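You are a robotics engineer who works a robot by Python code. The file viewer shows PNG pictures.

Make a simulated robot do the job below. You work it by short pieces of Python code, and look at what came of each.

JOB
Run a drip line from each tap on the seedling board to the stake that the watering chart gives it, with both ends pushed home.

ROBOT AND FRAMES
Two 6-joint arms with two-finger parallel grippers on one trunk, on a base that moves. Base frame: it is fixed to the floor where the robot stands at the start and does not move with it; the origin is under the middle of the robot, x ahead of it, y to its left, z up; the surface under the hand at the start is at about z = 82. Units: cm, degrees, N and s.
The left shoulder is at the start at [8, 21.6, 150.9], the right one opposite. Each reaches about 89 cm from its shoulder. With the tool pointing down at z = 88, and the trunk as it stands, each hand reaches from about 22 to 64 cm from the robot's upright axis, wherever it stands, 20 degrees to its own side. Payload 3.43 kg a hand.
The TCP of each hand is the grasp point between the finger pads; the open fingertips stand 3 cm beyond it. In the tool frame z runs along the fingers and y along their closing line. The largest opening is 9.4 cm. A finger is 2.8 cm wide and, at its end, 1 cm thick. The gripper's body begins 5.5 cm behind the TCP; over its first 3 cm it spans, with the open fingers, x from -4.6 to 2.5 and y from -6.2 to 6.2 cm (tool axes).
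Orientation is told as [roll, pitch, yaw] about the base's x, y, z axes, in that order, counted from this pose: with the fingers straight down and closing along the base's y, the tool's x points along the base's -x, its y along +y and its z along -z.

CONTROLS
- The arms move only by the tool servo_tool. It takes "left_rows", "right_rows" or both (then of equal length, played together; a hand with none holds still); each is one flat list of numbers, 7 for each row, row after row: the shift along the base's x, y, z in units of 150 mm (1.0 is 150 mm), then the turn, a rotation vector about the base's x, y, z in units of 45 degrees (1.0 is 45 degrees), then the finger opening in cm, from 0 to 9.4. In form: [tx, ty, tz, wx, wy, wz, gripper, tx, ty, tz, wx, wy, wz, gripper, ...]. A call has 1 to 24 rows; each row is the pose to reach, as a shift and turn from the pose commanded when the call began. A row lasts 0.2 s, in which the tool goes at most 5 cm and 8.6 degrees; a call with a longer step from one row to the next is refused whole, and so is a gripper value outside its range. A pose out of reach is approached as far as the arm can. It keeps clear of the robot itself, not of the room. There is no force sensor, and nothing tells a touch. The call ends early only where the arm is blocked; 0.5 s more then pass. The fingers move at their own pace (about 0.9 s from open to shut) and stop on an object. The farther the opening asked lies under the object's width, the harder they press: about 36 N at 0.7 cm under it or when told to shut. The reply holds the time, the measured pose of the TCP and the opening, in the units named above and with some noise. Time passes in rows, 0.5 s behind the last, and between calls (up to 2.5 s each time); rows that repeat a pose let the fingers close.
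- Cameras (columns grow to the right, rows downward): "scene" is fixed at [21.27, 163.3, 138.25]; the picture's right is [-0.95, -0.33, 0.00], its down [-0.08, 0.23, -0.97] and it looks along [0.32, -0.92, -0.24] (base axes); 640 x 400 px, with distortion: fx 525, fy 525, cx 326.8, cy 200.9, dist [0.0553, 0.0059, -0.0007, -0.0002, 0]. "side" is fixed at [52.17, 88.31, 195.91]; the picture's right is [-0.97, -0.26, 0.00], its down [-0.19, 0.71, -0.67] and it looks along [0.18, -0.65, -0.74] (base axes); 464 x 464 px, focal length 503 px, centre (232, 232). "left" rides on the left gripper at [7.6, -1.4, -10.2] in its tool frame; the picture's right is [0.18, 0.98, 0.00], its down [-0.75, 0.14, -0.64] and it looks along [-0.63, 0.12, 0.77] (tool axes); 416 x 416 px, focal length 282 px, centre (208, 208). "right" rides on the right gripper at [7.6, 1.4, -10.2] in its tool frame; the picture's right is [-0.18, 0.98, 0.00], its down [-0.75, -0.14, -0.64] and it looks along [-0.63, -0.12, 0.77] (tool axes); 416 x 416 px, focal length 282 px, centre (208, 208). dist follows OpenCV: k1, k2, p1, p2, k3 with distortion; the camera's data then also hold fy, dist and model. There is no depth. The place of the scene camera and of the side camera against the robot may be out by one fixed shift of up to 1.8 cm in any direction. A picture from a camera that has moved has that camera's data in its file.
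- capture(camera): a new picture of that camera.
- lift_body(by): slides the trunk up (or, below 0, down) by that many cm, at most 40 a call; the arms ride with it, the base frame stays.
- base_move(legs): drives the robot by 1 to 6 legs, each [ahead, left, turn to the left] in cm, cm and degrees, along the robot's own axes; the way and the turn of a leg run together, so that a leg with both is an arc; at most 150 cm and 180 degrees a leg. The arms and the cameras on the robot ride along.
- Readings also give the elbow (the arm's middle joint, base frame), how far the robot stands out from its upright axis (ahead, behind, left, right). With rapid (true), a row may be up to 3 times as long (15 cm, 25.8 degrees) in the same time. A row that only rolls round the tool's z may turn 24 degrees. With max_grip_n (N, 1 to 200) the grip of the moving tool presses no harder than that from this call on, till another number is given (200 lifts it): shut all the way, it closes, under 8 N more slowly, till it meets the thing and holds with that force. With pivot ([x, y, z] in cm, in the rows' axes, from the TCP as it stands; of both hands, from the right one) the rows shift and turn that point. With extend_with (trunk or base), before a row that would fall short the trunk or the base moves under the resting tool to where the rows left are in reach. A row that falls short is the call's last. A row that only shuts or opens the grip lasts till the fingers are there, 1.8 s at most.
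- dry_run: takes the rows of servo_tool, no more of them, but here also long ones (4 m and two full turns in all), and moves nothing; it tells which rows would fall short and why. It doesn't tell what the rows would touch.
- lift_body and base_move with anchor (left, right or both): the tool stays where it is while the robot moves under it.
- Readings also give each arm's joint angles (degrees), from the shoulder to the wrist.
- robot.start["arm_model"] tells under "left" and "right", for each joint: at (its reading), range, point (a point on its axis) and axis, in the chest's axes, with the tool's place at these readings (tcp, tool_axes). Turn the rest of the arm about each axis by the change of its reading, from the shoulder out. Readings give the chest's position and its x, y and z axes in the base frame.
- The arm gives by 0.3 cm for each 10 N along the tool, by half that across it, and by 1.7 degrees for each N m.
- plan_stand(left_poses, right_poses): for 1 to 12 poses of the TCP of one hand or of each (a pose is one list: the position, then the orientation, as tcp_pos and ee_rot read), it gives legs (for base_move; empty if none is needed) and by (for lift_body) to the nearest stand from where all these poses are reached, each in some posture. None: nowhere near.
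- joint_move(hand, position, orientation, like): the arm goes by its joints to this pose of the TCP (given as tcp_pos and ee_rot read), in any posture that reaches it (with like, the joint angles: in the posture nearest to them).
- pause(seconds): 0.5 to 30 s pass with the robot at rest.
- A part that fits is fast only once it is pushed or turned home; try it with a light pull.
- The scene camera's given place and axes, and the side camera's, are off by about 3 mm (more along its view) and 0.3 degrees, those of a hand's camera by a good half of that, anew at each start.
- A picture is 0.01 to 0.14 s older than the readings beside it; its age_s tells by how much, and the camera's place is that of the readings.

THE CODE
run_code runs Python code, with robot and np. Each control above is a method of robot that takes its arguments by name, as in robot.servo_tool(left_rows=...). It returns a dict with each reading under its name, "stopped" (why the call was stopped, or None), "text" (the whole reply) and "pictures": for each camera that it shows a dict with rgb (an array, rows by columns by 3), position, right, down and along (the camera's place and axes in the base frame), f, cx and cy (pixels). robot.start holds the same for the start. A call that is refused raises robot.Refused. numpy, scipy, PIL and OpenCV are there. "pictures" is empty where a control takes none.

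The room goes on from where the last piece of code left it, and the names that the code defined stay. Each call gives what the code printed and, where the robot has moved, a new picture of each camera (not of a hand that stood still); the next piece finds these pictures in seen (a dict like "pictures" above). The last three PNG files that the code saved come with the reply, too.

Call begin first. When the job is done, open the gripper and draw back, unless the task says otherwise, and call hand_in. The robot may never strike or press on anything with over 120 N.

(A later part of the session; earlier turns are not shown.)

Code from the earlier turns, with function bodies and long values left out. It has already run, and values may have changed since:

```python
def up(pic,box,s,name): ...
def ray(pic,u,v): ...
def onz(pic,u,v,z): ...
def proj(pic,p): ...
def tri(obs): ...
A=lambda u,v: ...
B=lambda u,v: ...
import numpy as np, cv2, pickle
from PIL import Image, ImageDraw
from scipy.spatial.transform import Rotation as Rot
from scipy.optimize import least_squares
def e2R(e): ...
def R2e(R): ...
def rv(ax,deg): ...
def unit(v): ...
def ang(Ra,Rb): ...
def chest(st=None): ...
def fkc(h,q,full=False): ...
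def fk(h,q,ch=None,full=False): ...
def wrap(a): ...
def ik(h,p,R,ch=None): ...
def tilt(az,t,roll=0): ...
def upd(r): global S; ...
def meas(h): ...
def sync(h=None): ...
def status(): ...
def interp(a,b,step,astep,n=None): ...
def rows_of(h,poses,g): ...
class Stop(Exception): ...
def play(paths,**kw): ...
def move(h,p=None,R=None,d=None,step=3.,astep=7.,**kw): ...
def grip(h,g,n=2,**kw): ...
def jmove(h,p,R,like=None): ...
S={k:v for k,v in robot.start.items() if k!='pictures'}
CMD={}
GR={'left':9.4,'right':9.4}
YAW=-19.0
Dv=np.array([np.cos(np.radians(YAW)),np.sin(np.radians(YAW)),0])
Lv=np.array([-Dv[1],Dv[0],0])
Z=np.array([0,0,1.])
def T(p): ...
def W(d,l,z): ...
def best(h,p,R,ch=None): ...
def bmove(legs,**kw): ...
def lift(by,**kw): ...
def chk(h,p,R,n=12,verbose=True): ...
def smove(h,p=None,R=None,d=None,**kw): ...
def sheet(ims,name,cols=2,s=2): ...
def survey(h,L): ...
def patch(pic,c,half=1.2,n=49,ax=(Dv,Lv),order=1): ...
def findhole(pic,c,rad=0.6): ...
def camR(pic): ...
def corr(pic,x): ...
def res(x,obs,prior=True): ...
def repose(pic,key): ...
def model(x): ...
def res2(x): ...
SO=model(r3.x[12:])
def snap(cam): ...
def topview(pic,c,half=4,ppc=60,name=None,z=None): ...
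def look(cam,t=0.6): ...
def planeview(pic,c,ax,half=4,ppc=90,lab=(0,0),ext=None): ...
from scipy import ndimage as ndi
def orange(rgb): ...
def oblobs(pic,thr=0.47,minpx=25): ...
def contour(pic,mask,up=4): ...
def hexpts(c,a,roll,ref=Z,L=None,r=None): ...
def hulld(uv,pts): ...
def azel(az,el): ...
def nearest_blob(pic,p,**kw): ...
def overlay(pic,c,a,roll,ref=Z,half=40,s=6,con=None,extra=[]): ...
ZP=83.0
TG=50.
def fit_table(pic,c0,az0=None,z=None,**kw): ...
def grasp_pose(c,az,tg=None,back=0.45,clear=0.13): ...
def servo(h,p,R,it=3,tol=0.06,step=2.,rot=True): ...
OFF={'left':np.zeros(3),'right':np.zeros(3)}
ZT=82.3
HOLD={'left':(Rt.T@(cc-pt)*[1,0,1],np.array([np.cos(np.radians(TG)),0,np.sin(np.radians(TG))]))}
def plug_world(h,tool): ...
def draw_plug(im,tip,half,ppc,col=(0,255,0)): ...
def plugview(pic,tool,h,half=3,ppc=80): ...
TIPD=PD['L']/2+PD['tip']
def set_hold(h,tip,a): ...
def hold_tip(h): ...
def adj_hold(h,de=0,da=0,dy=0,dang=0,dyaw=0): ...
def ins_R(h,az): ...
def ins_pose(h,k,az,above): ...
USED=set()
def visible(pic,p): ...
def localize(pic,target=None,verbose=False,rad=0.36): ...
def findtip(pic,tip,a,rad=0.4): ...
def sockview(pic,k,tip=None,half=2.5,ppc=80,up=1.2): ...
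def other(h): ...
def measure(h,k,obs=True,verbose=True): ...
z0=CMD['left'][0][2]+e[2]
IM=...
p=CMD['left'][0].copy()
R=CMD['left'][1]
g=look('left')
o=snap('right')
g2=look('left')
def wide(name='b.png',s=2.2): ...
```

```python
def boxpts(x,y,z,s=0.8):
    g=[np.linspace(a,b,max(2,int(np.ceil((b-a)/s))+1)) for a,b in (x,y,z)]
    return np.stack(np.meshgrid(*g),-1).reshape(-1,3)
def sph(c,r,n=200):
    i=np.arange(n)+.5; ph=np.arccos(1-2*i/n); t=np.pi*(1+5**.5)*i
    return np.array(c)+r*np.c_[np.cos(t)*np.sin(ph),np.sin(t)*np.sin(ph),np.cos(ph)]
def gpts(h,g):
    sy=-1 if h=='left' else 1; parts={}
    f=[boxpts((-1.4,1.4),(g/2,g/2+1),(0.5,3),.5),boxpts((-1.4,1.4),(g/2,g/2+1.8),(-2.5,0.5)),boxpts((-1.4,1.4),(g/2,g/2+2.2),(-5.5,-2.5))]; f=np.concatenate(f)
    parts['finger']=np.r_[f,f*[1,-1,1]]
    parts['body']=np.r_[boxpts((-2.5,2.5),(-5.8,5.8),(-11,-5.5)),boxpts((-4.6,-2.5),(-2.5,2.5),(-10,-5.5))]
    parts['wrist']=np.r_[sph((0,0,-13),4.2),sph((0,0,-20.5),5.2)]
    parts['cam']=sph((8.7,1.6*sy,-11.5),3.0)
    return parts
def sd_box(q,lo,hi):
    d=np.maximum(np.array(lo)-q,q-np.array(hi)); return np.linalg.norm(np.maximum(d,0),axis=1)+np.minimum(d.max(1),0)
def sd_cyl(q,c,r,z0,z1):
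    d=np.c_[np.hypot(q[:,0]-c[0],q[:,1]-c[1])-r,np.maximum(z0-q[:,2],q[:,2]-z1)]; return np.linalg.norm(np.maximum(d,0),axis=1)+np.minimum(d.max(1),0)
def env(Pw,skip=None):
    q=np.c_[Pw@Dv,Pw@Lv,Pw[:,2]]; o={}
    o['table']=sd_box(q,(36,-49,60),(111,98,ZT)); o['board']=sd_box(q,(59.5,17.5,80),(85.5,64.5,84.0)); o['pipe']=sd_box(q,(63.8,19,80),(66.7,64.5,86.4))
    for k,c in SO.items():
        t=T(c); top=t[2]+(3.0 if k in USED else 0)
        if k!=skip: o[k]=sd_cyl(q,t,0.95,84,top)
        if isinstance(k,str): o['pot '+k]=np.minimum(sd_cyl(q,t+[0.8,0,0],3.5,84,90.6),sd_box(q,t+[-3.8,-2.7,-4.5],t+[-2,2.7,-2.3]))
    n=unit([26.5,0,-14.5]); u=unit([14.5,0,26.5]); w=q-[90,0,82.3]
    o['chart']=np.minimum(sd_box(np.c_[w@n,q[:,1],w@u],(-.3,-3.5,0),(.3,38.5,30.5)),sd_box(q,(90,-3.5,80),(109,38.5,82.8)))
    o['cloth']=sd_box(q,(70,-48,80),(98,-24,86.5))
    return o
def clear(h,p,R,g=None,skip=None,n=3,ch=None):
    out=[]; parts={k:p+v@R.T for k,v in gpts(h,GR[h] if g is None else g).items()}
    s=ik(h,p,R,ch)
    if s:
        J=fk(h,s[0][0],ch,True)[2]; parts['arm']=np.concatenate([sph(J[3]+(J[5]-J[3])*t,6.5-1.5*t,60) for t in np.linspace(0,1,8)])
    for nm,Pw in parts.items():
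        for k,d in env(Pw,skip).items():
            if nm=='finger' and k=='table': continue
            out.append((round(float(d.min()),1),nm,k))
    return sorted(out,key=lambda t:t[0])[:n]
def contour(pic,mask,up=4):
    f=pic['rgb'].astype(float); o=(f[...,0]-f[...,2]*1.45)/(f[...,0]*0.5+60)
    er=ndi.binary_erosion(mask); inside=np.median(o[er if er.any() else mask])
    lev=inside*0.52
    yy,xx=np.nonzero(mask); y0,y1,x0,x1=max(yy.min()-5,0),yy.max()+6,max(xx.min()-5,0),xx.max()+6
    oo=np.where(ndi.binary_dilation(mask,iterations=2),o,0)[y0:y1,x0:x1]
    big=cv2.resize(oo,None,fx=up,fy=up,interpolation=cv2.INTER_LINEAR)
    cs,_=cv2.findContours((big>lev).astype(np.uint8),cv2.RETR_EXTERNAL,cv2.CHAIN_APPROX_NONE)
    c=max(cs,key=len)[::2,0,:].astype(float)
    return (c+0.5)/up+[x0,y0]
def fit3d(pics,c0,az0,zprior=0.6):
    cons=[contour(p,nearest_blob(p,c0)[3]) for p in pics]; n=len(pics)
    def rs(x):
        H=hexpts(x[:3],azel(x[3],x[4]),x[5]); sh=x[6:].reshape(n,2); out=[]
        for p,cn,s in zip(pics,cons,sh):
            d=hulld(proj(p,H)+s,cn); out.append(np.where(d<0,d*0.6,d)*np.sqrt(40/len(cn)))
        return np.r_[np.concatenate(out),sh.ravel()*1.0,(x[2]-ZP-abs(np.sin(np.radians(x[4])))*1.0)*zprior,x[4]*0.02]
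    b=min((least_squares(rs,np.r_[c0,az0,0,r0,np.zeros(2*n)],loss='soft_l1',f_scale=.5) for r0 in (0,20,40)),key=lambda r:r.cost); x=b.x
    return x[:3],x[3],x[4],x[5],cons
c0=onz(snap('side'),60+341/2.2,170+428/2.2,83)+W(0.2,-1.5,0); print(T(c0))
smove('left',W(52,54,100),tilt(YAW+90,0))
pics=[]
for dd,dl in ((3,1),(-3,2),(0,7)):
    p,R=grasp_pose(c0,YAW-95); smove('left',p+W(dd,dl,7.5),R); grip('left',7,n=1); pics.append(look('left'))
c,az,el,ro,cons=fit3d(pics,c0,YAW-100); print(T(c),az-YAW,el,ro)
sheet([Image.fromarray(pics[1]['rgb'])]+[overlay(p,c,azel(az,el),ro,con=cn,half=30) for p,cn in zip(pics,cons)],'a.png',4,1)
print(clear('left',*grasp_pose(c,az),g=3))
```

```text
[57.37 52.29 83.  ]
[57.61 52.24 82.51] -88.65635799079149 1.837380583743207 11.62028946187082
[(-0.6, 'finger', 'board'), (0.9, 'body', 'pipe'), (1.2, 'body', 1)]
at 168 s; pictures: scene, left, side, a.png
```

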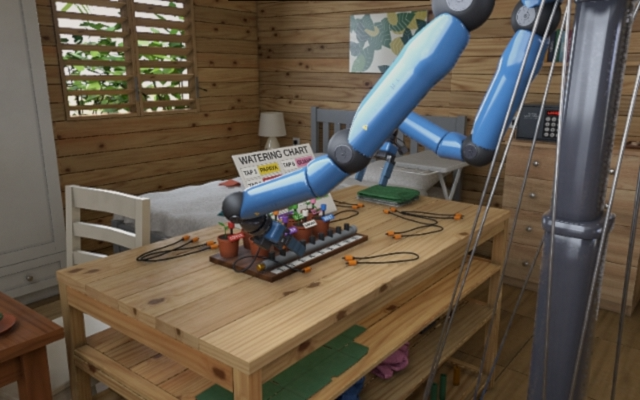

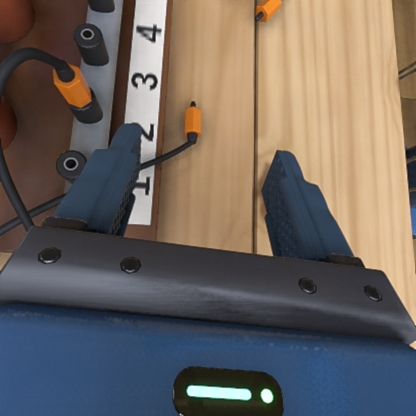

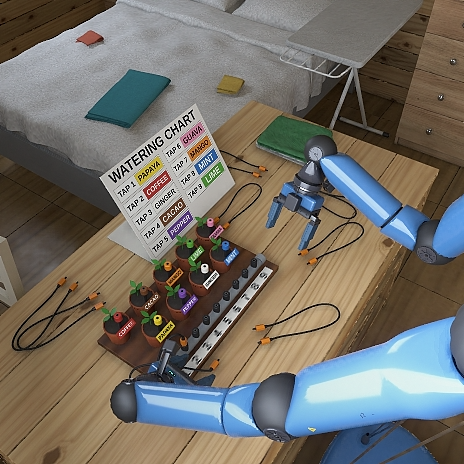

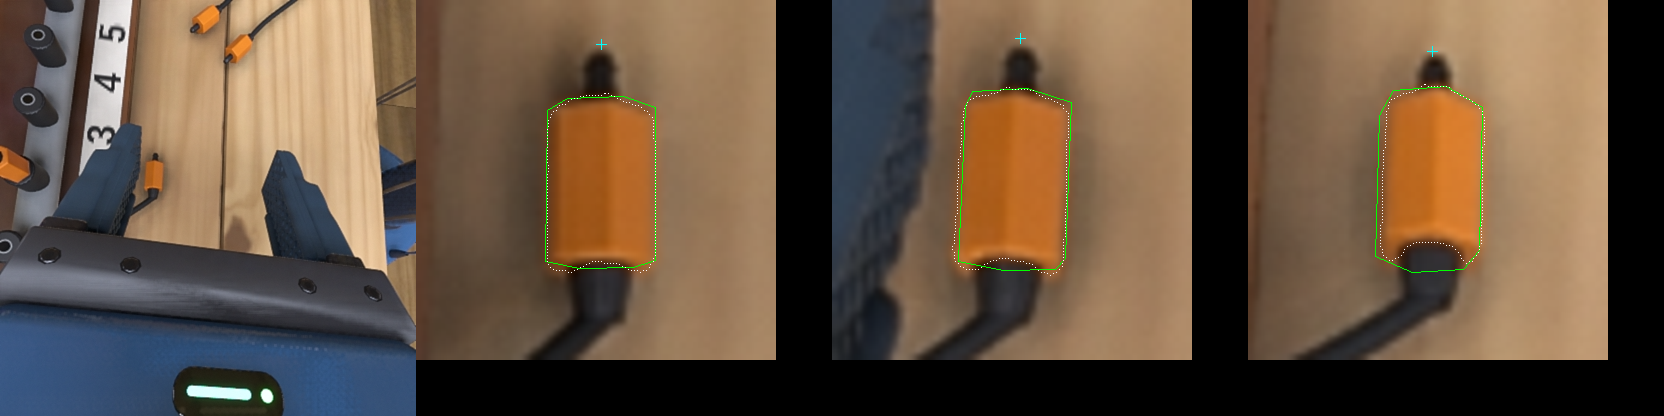

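```python
pics=[localize(p,verbose=True)[0] for p in pics]
for p in pics:
    r_=fit_table(p,c,YAW-90); print(T(r_[0]),r_[1]-YAW)
c,az,el,ro,cons=fit3d(pics,c,YAW-90,zprior=5); print(T(c),az-YAW,el,ro)
sheet([topview(pics[0],W(59,53,82.3),4,60),topview(pics[1],W(59,50,82.3),4,60),topview(pics[2],W(59,52,83.9),4,60)],'a.png',3,1)
```

```text
left shift [ 0.05  0.19 -0.04] [(3, [0.0, 0.1]), (4, [-0.1, -0.0])]
left shift [ 0.12  0.16 -0.04] [(3, [-0.1, 0.0]), (4, [0.0, 0.0])]
left shift [ 0.12  0.12 -0.1 ] [(1, [-0.1, -0.1]), (3, [0.1, 0.1])]
[57.76 52.59 83.  ] -88.39222331657118
[57.73 52.6  83.  ] -88.84621765875363
[57.73 52.7  83.  ] -89.40822248652461
[57.73 52.6  83.09] -88.5293652699691 6.384581123161469 -0.5374890994853585
at 168 s; pictures: a.png
```

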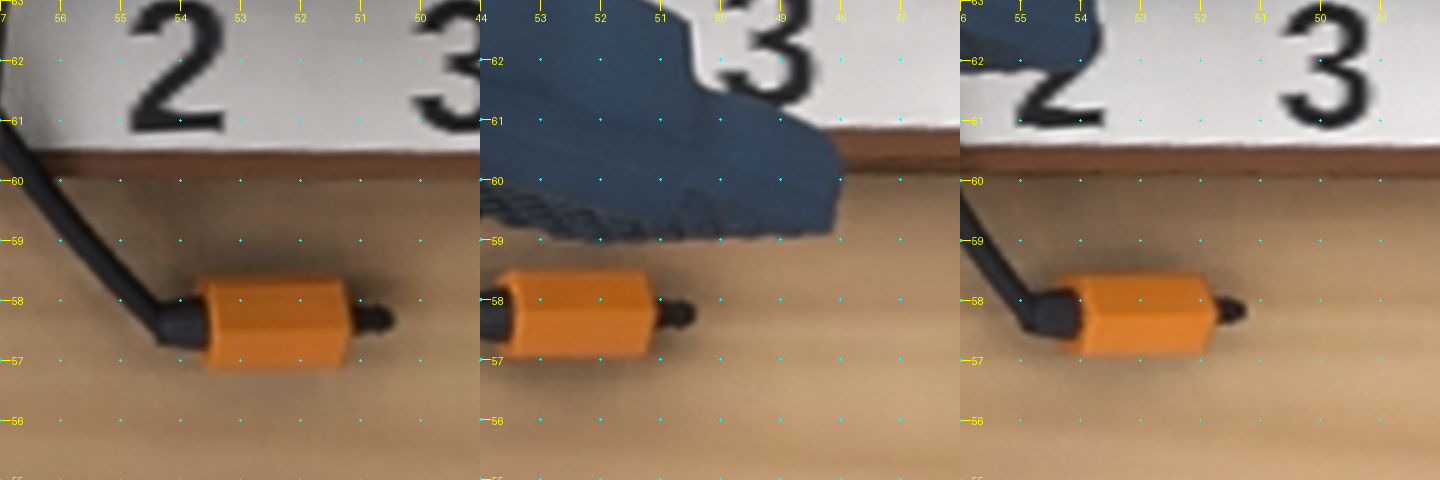

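```python
def pick(h,c,az,g=3.0,tg=None,side=0.,back=0.45,z=None,hover=2.5,show=True,el=0):
    tg=tg or TG; ims=[]; lat=lambda az:azel(az+90,0)*side
    p,R=grasp_pose(c,az,tg,back); grip(h,max(g,3.4),n=1)
    smove(h,p+Z*hover-OFF[h],R,step=2); pic=look(h)
    c1,az1,ro,cn=fit_table(pic,c,az,z=z); print('hover fit',T(c1),round(az1-YAW,1))
    if np.linalg.norm(c1[:2]-c[:2])>1.2 or abs(wrap(az1-az))>20: sheet([pic],'a.png',1,1.5); raise Exception('plug not where expected')
    p,R=grasp_pose(c1,az1,tg,back); p+=lat(az1); off=pic['tool'][0]-CMD[h][0]; off[2]=np.clip(off[2],-.1,.15)
    print('clear',clear(h,p,R,g))
    if g<3.4: grip(h,g,n=1)
    smove(h,p+Z*1.6-off,R,step=1.5); move(h,d=-Z*1.6,step=0.8); g0=look(h)
    try:
        c2,az2,ro,cn=fit_table(g0,c1,az1,z=z); e=grasp_pose(c2,az1,tg,back)[0]+lat(az1)-g0['tool'][0]; print('down err',T(e),round(az2-az1,1))
        if g>=2.6 and 0.13<np.linalg.norm(e[:2])<0.6:
            move(h,d=e*[1,1,0]); g0=look(h); c2,az2,ro,cn=fit_table(g0,c2,az1,z=z)
    except Exception as ex: print('no fit',ex); c2=c1
    gap=grip(h,0.0,n=4); g1=look(h); pt,Rt=g0['tool']
    a=Rt.T@azel(az1,el); a[1]=0; HOLD[h]=(Rt.T@(c2-pt)*[1,0,1],unit(a))
    move(h,d=Z*3,step=1.); g2=look(h); cw,aw=plug_world(h,g2['tool']); t,s,x=findtip(g2,cw+aw*TIPD,aw,0.5)
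    print('gap',gap,S[h+'_finger_gap'],'tip found',np.round(x,2),round(s,2))
    if s>0.25: set_hold(h,g2['tool'][1].T@(t-g2['tool'][0]),HOLD[h][1])
    print('hold',HOLD[h])
    ims=[Image.fromarray(x['rgb']).crop((150,110,270,230)).resize((300,300),Image.BICUBIC) for x in (pic,g0,g1)]+[plugview(g2,g2['tool'],h,2.5,60)[0]]
    if show: sheet(ims,'a.png',4,1)
    return ims
p,R=grasp_pose(c,az,46); smove('left',p+Z*7,R)
pick('left',c,az,g=2.1,tg=46,side=-0.08);
```

```text
hover fit [57.65 52.61 83.  ] -89.1
clear [(-0.1, 'finger', 'board'), (1.2, 'body', 1), (1.3, 'body', 'pipe')]
down err [ 0.06  0.08 -0.65] 0.7
gap 0.0 0.0 tip found [0.33 0.38] 0.28
hold (array([-0.95, -0.32,  3.62]), array([0.7 , 0.  , 0.72]))
at 178 s; pictures: scene, left, side, a.png
```

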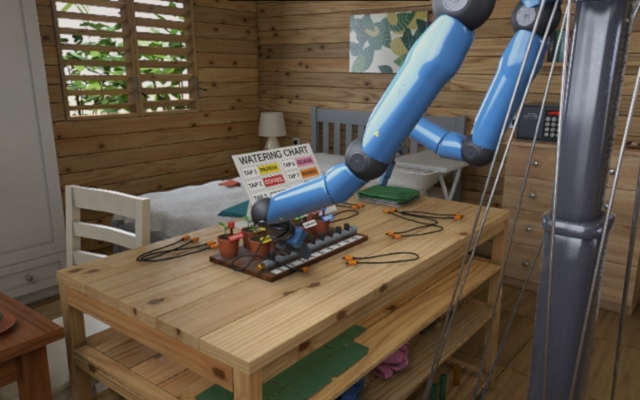

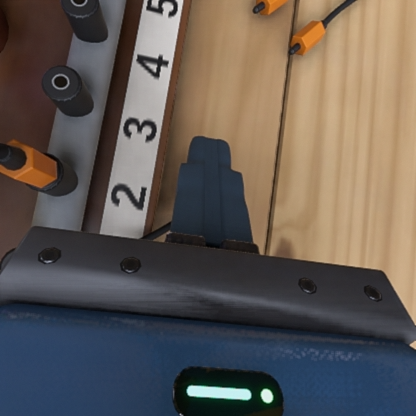

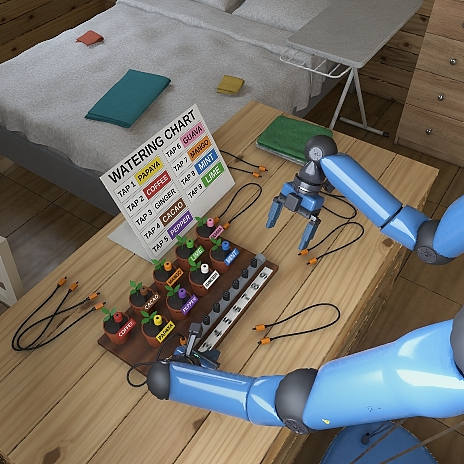

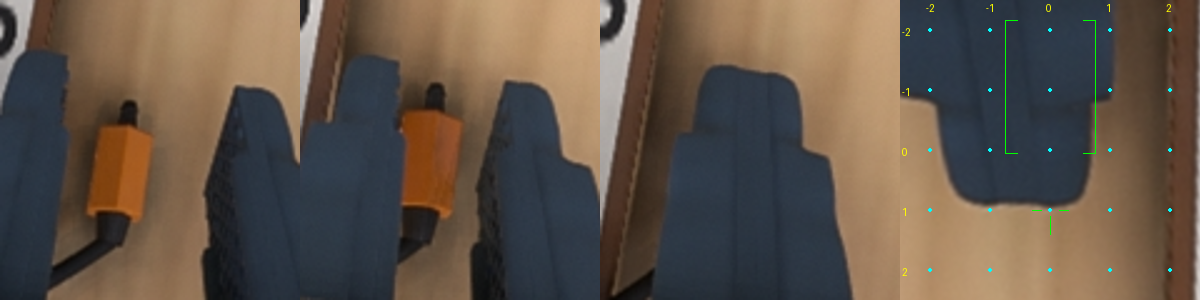

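```python
move('left',d=Z*6); grip('left',5); pic=localize(look('left'),verbose=True)[0]
c,az,ro,cn=fit_table(pic,c,az); print(T(c),az-YAW)
sheet([pic,topview(pic,W(59,53,83),6,50).resize((416,416))],'a.png',2,1.4)
for tg in (0,15,25):
    p,R=grasp_pose(c,az,tg+1e-3,back=0.9); print(tg,clear('left',p,R,2.1),ik('left',p,R)[0])
```

```text
left shift [ 0.09  0.06 -0.04] [(3, [-0.0, -0.0]), (4, [0.0, -0.0]), (5, [-0.0, 0.1])]
[58.15 52.98 83.  ] -84.85321746123384
0 [(-0.9, 'finger', 'board'), (0.5, 'body', 2), (2.6, 'finger', 'pipe')] (array([-11.37,  25.05,   0.  ,  46.14,   0.01, -71.19, 106.38]), np.float64(43.810380980269855))
15 [(-0.8, 'finger', 'board'), (0.5, 'body', 2), (2.5, 'body', 1)] (array([ -4.06,  22.23,   0.  ,  49.84,  15.75, -70.35,  93.97]), np.float64(44.64656118330629))
25 [(-0.8, 'finger', 'board'), (0.8, 'body', 2), (1.8, 'body', 1)] (array([  0.81,  22.5 ,   0.  ,  47.07,  26.69, -69.8 ,  84.79]), np.float64(45.069698738809464))
at 182 s; pictures: scene, left, side, a.png
```

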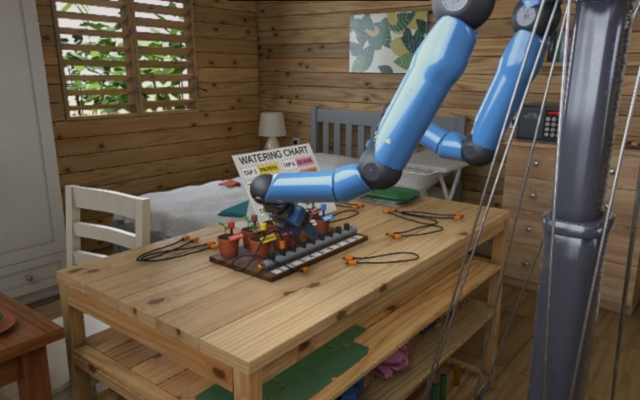

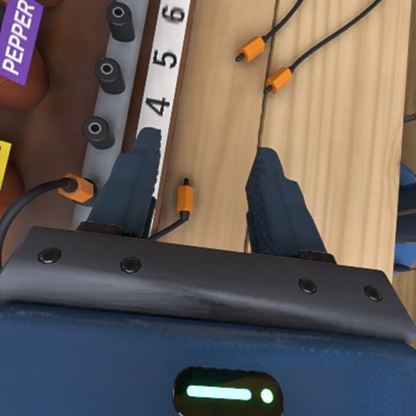

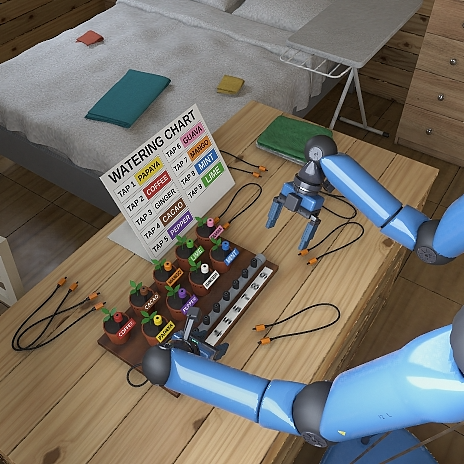

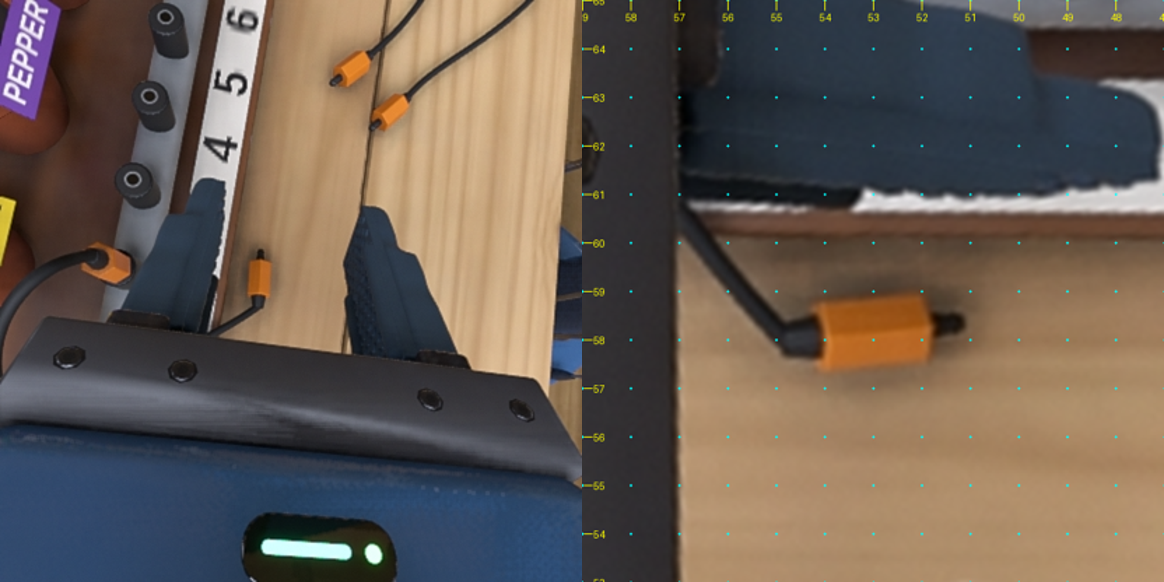

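```python
smove('left',W(54,53,97),tilt(YAW+90,0)); grip('left',6.4,n=1)
smove('left',W(57.5,53.0,92),tilt(YAW+5,0))
pic=servo('left',W(57.5,53.0,87.5),tilt(YAW+5,0))
move('left',d=Z*(ZT+3.15-87.5),step=0.8); g0=look('left'); print(T(g0['tool'][0]))
print(grip('left',0,n=6,max_grip_n=8)); g1=look('left')
sheet([Image.fromarray(x['rgb']).crop((110,80,330,260)) for x in (g0,g1)],'a.png',2,2.5)
```

```text
[57.46 52.98 85.3 ]
3.92
at 195 s; pictures: scene, left, side, a.png
```

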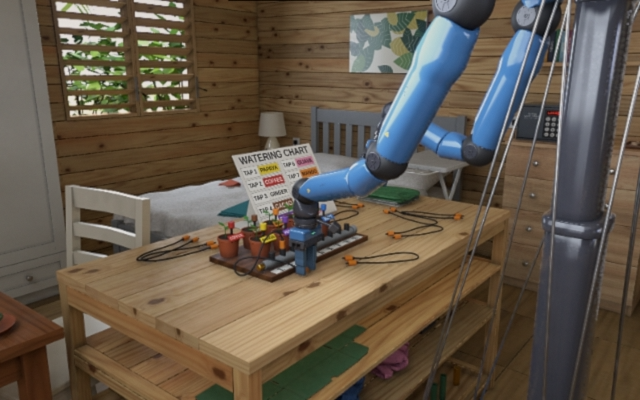

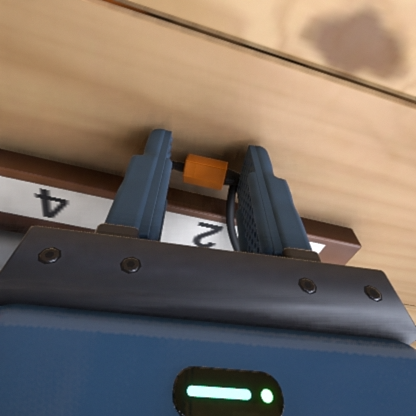

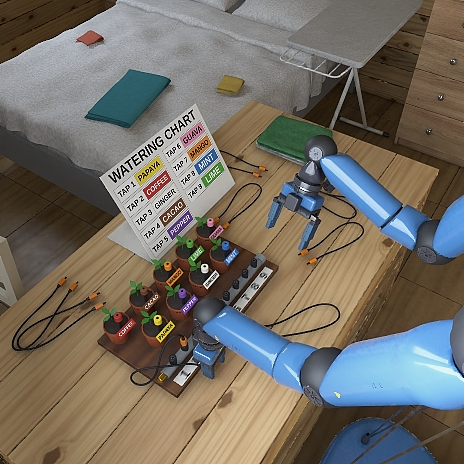

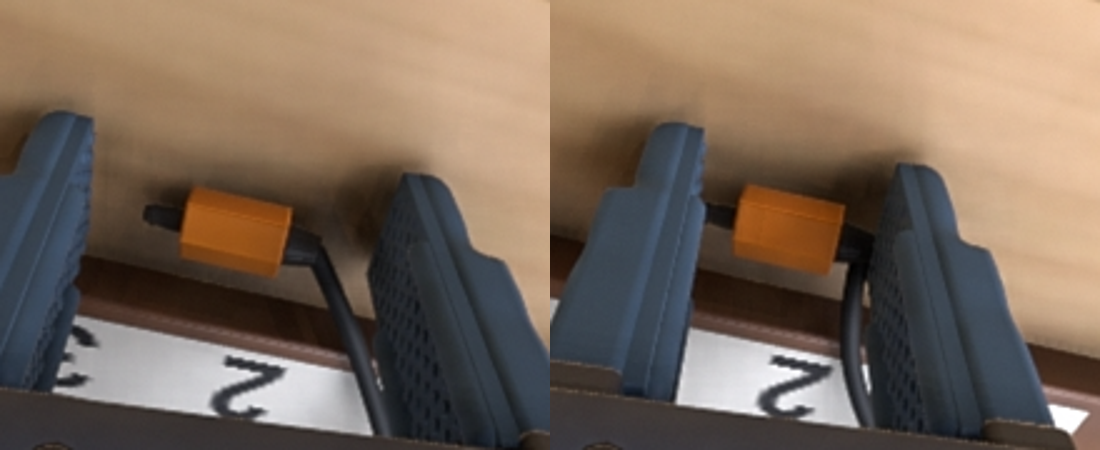

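```python
move('left',d=Z*0.6,step=.6); move('left',d=W(-6.5,-1,0),step=1.); move('left',d=-Z*0.5,step=.5)
grip('left',6.0,n=3,max_grip_n=200); move('left',d=Z*6,step=1.5); pic=look('left')
bs=nearest_blob(pic,W(51.6,52,83)); c,az,ro,cn=fit_table(pic,W(51.6,52,83),YAW-90); print(T(c),az-YAW)
sheet([topview(pic,W(54,54,83),7,35)],'a.png',1,1)
```

```text
Traceback (most recent call last):
  File "code29", line 4, in <module>
    bs=nearest_blob(pic,W(51.6,52,83)); c,az,ro,cn=fit_table(pic,W(51.6,52,83),YAW-90); print(T(c),az-YAW)
                                                   ~~~~~~~~~^^^^^^^^^^^^^^^^^^^^^^^^^^
  File "code15", line 12, in fit_table
    b=nearest_blob(pic,c0,**kw); cn=contour(pic,b[3]); c=onz(pic,b[0],b[1],z)
                                                ~^^^
TypeError: 'NoneType' object is not subscriptable
at 202 s; pictures: scene, left, side
```

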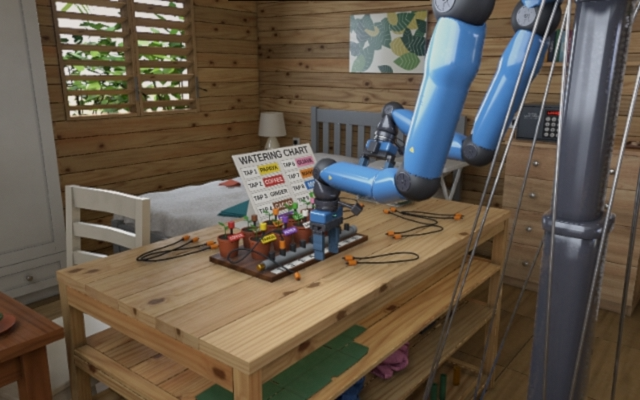

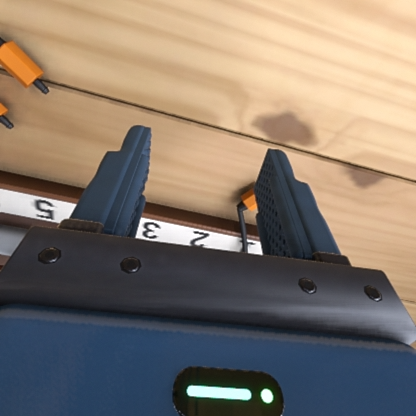

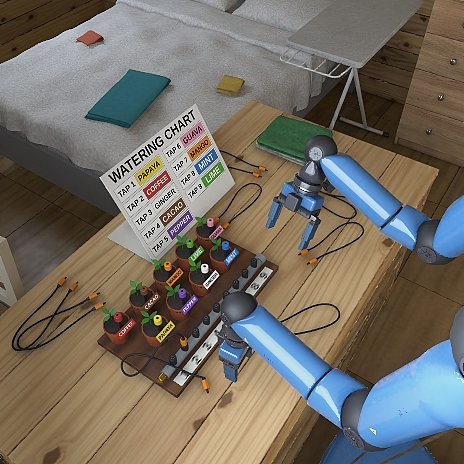

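```python
smove('left',W(62,58,103),tilt(YAW,0)); grip('left',9.4,n=1); pic=localize(look('left'),verbose=True)[0]
for b in oblobs(pic): print(T(onz(pic,b[0],b[1],83)),b[2])
sheet([Image.fromarray(pic['rgb']).rotate(180).resize((600,600),Image.BICUBIC),topview(pic,W(57,58,83),7.5,40)],'a.png',2,1); wide()
```

```text
left shift [ 0.05 -0.05  0.05] [(1, [0.1, 0.0]), (3, [0.0, 0.0]), (4, [0.0, -0.0]), ('papaya', [-0.2, 0.0])]
[56.52 57.84 83.  ] 319
[67.58 53.86 83.  ] 138
[65.45 63.67 83.  ] 54
at 205 s; pictures: scene, left, side, a.png, b.png
```

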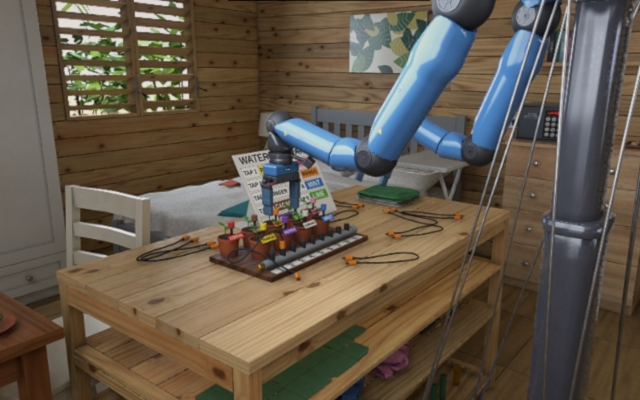

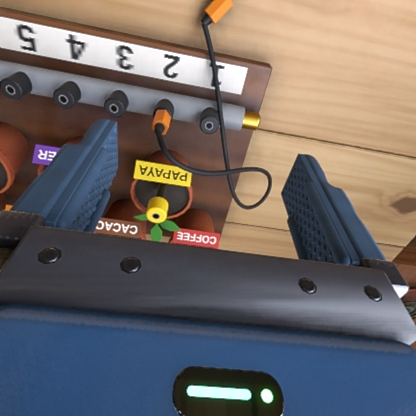

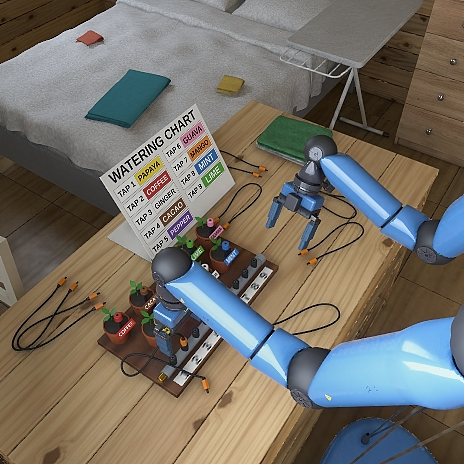

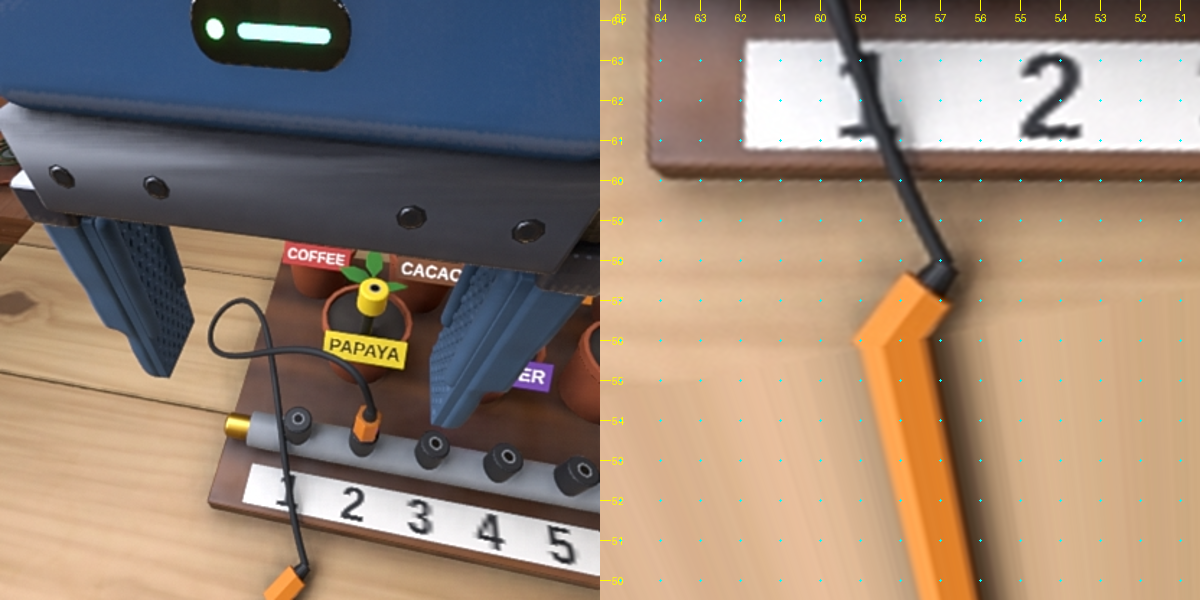

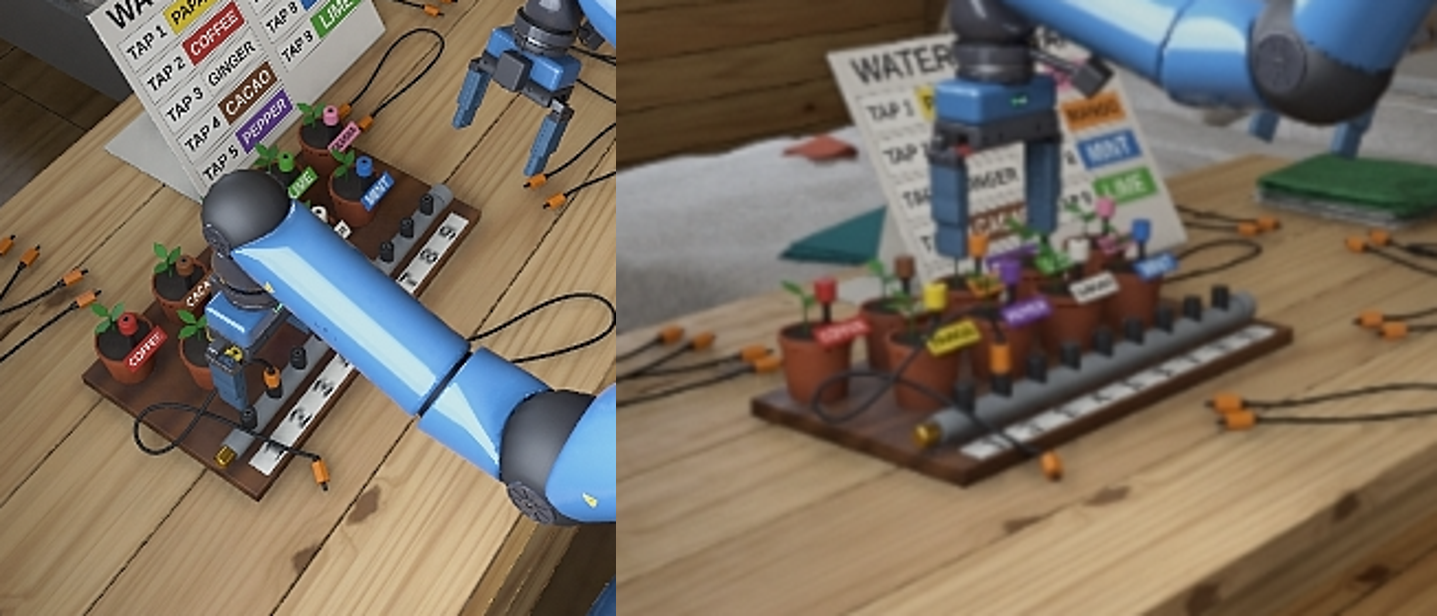

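```python
c0=W(56.3,58,83); az0=YAW+140; pics=[]
grip('left',6,n=1)
for dd in (W(2,4,6),W(-2,-2,6),W(0,0,4)):
    p,R=grasp_pose(c0,az0,1e-3); smove('left',p+dd,R); pics.append(localize(look('left'))[0])
c,az,el,ro,cons=fit3d(pics,c0,az0,zprior=2); print(T(c),az-YAW,el,ro)
sheet([Image.fromarray(pics[2]['rgb'])]+[overlay(p,c,azel(az,el),ro,con=cn,half=30) for p,cn in zip(pics,cons)],'a.png',4,1)
print(clear('left',*grasp_pose(c,az,1e-3),g=2.8))
```

```text
[56.25 58.   83.05] 140.79616688911085 -15.457795165995144 3.5686642272520674
[(1.3, 'finger', 'board'), (4.7, 'body', 1), (4.8, 'body', 2)]
at 211 s; pictures: scene, left, side, a.png
```

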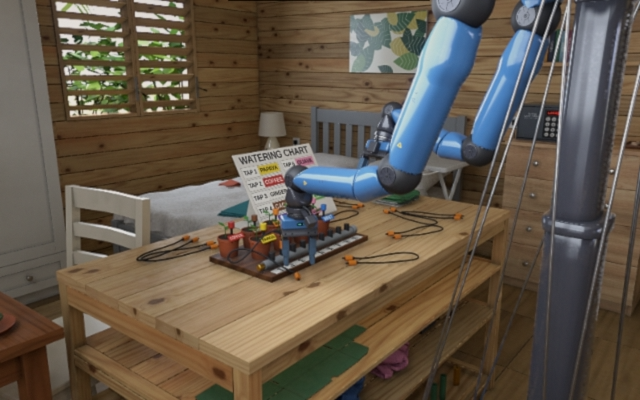

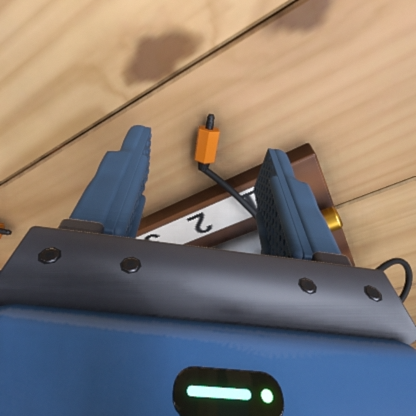

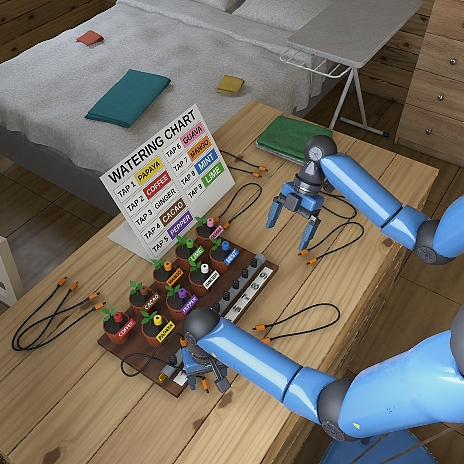

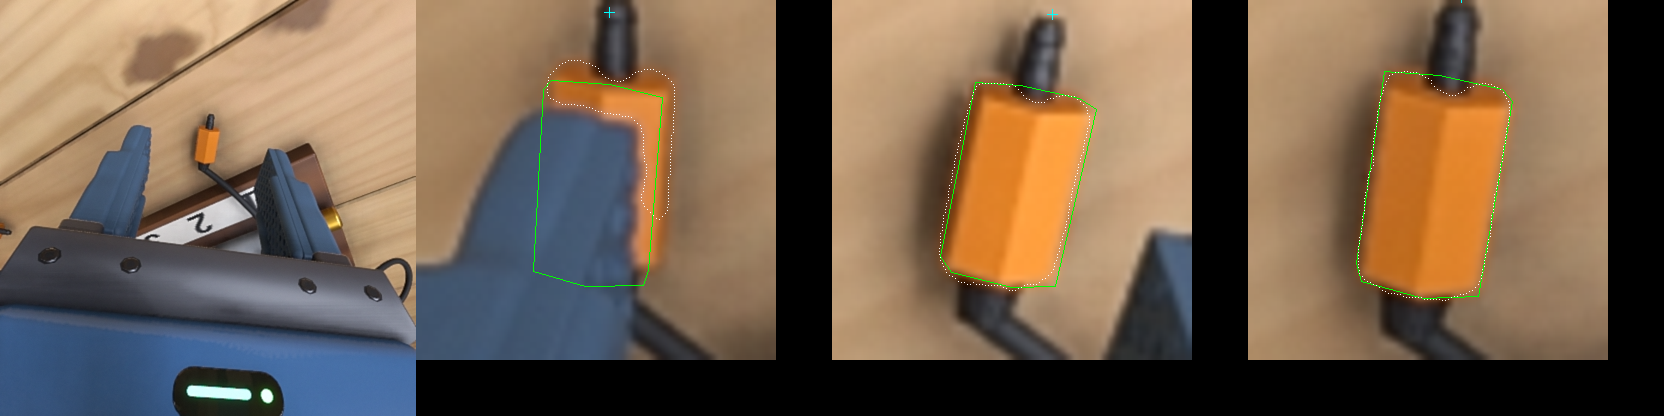

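```python
c,az,ro,cn=fit_table(pics[2],c0,az0); print(T(c),az-YAW)
ims=pick('left',c,az,g=2.8,tg=1e-3,back=0.45,show=False)
cdst=W(52.5,56,83); p,R=grasp_pose(cdst,YAW-90,1e-3)
smove('left',d=W(-3,0,-1.5),step=1.5)
smove('left',p+Z*1.5,R,astep=6); g=look('left')
ims.append(Image.fromarray(g['rgb']).resize((300,300)))
sheet(ims,'a.png',5,1)
```

```text
[56.31 57.98 83.  ] 142.49356259855705
hover fit [56.28 58.02 83.  ] 141.2
clear [(1.3, 'finger', 'board'), (4.7, 'body', 1), (4.8, 'body', 2)]
down err [-0.02 -0.05 -0.47] -0.7
gap 0.01 0.01 tip found [-0.5   0.43] 0.21
hold (array([-0.95, -0.  ,  2.91]), array([ 1.  ,  0.  , -0.01]))
at 226 s; pictures: scene, left, side, a.png
```

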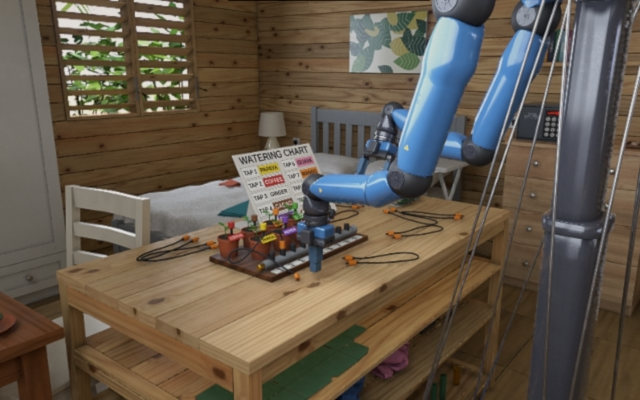

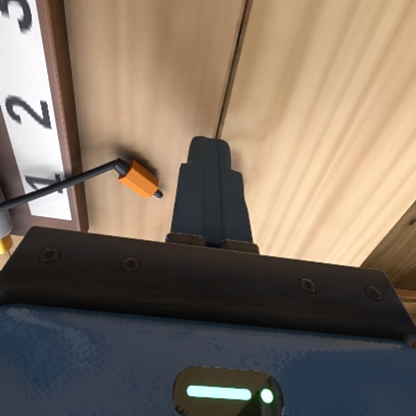

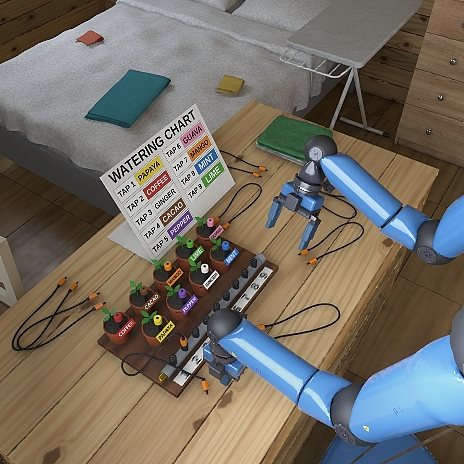

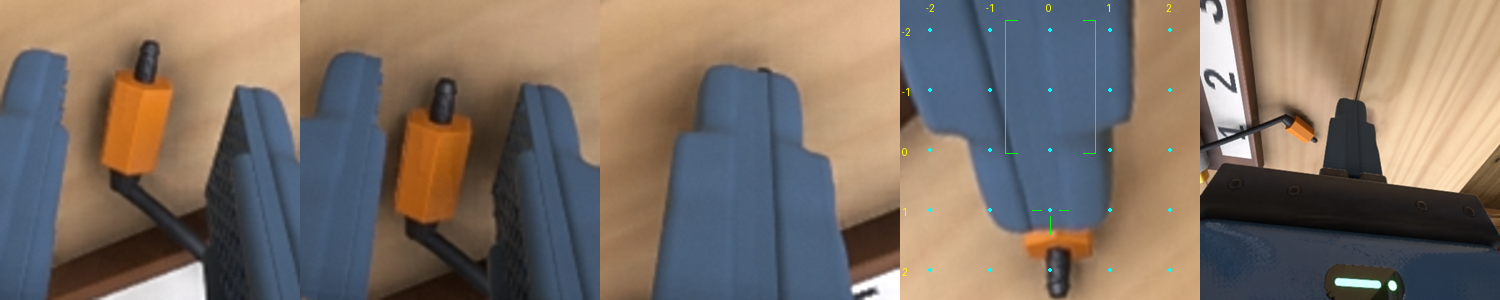

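```python
status(); print(OFF, g['tool'][0]-CMD['left'][0])
for i in range(3):
    move('left',d=Z*2); g=look('left'); print(g['tool'][0]-CMD['left'][0], meas('left')[0]-CMD['left'][0])
for i in range(2):
    move('left',d=-Z*1.6,step=0.8); g=look('left'); print(g['tool'][0]-CMD['left'][0], meas('left')[0]-CMD['left'][0])
```

```text
left [67.43 34.92 87.6 ] [ 0.  -0.3 71. ] gap 0.01 q [ -9.7  10.7   0.   71.9  -0.2 -82.7  99.4] err [-0.13 -0.04  0.67] 0.3
right [ 60.17   2.27 106.2 ] [  0.3 -25.2  60.8] gap 9.41 q [   7.4   13.9    0.    97.6   26.6 -108.3  -78.1] err [ 0.06 -0.3   0.2 ] 0.35
chest [16.5, 36.75, 150.86] base [16.67, 36.79, -18.9] t 226.5
{'left': array([-0.14, -0.12,  0.65]), 'right': array([0., 0., 0.])} [-0.1  -0.    0.62]
[-0.06  0.01  0.54] [-0.05 -0.01  0.6 ]
[-0.16 -0.14  0.63] [-0.26 -0.08  0.59]
[-0.17 -0.04  0.61] [-0.11 -0.07  0.66]
[-0.2  -0.15  0.63] [-0.28 -0.03  0.62]
[-0.21 -0.03  0.68] [-0.19 -0.1   0.62]
at 233 s; pictures: scene, left, side
```

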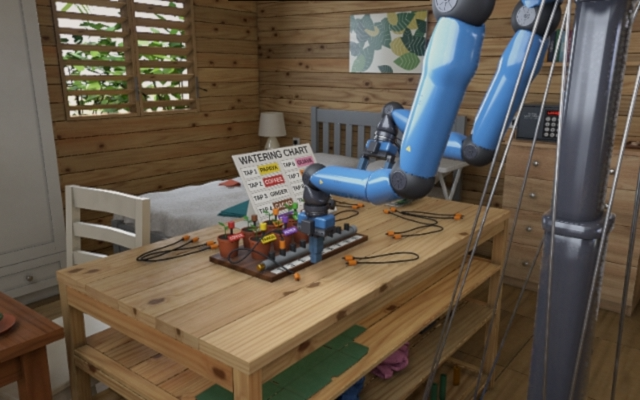

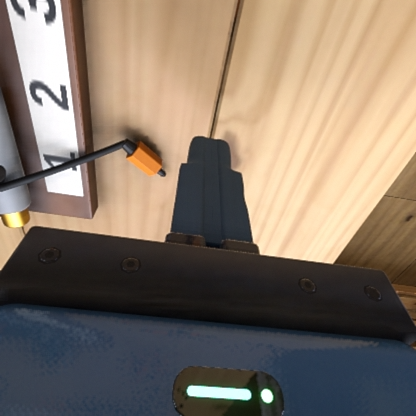

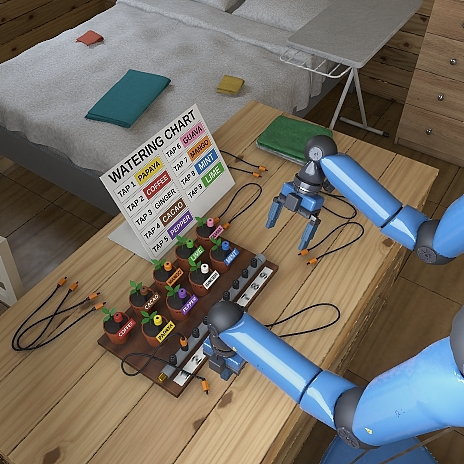

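```python
def resync(h,pic=None,verbose=False):
    pic=pic or look(h); m=meas(h); p=0.65*pic['tool'][0]+0.35*m[0]
    R=Rot.from_matrix([pic['tool'][1],m[1]]).mean().as_matrix()
    if verbose or np.linalg.norm(p-CMD[h][0])>0.35: print('resync',h,p-CMD[h][0],round(ang(R,CMD[h][1]),2))
    CMD[h]=(p,R); OFF[h]=np.zeros(3); return pic
def pick(h,c,az,g=3.0,tg=None,side=0.,back=0.45,z=None,hover=2.5,show=True,el=0,lift=3):
    tg=tg or TG; ims=[]; lat=lambda az:azel(az+90,0)*side
    p,R=grasp_pose(c,az,tg,back); grip(h,max(g,3.4),n=1,max_grip_n=200)
    smove(h,p+Z*hover,R,step=2); pic=resync(h); dbg['hover']=pic
    c1,az1,ro,cn=fit_table(pic,c,az,z=z); print('hover fit',T(c1),round(az1-YAW,1))
    if np.linalg.norm(c1[:2]-c[:2])>1.2 or abs(wrap(az1-az))>20: sheet([pic],'a.png',1,1.5); raise Exception('plug not where expected')
    p,R=grasp_pose(c1,az1,tg,back); p+=lat(az1); off=(pic['tool'][0]-CMD[h][0])*[1,1,0]
    print('clear',clear(h,p,R,g))
    if g<3.4: grip(h,g,n=1)
    smove(h,p+Z*1.6-off,R,step=1.5); move(h,d=-Z*1.6,step=0.8); g0=look(h)
    c2,az2,ro,cn=fit_table(g0,c1,az1,z=z); e=grasp_pose(c2,az1,tg,back)[0]+lat(az1)-g0['tool'][0]; ez=p[2]-(0.65*g0['tool'][0][2]+0.35*meas(h)[0][2]); print('down err',T(e),round(ez,2),round(az2-az1,1))
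    if abs(ez)>0.35: sheet([g0],'a.png',1,1.5); raise Exception('height off')
    if (g>=2.6 and 0.13<np.linalg.norm(e[:2])<0.6) or ez<-0.1:
        move(h,d=e*[1,1,0]*(g>=2.6)+Z*min(ez,0)); g0=look(h); c2,az2,ro,cn=fit_table(g0,c2,az1,z=z)
    gap=grip(h,0.0,n=4); g1=look(h); pt,Rt=g0['tool']; dbg['g0']=g0; dbg['g1']=g1
    a=Rt.T@azel(az1,el); a[1]=0; HOLD[h]=(Rt.T@(c2-pt)*[1,0,1],unit(a))
    if lift: move(h,d=Z*lift,step=1.)
    g2=look(h); cw,aw=plug_world(h,g2['tool']); t,s,x=findtip(g2,cw+aw*TIPD,aw,0.5)
    print('gap',gap,S[h+'_finger_gap'],'tip found',np.round(x,2),round(s,2))
    if s>0.3 and abs(x[0])<0.2: set_hold(h,g2['tool'][1].T@(t-g2['tool'][0]),HOLD[h][1])
    print('hold',HOLD[h])
    ims=[Image.fromarray(x['rgb']).crop((150,110,270,230)).resize((300,300),Image.BICUBIC) for x in (pic,g0,g1)]+[plugview(g2,g2['tool'],h,2.5,60)[0]]
    if show: sheet(ims,'a.png',4,1)
    if not 1.2<S[h+'_finger_gap']<1.6: sheet(ims,'a.png',4,1); raise Exception('bad gap')
    return ims
dbg={}
resync('left',verbose=True); resync('right',verbose=True)
move('left',d=Z*3); p,R=grasp_pose(c,az,1e-3); smove('left',p+Z*5,R)
ims=pick('left',c,az,g=2.8,tg=1e-3,back=0.45,show=False,lift=1.5)
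cdst=W(52.5,56,83); p,R=grasp_pose(cdst,YAW-90,1e-3)
smove('left',d=W(-3,0,0),step=1.5)
smove('left',p+Z*1.5,R,astep=6); g=look('left')
ims.append(Image.fromarray(g['rgb']).resize((300,300)))
sheet(ims,'a.png',5,1)
```

```text
resync left [-0.22 -0.05  0.66] 0.3
resync right [ 0.01 -0.3   0.2 ] 0.27
hover fit [56.29 58.32 83.  ] 139.9
clear [(1.2, 'finger', 'board'), (4.7, 'body', 1), (4.9, 'body', 2)]
down err [-0.14  0.05  0.08] 0.03 -1.3
gap 1.44 1.44 tip found [0.05 0.08] 0.57
hold (array([-0.89, -0.05,  2.38]), array([1.  , 0.  , 0.01]))
at 255 s; pictures: scene, left, side, a.png
```

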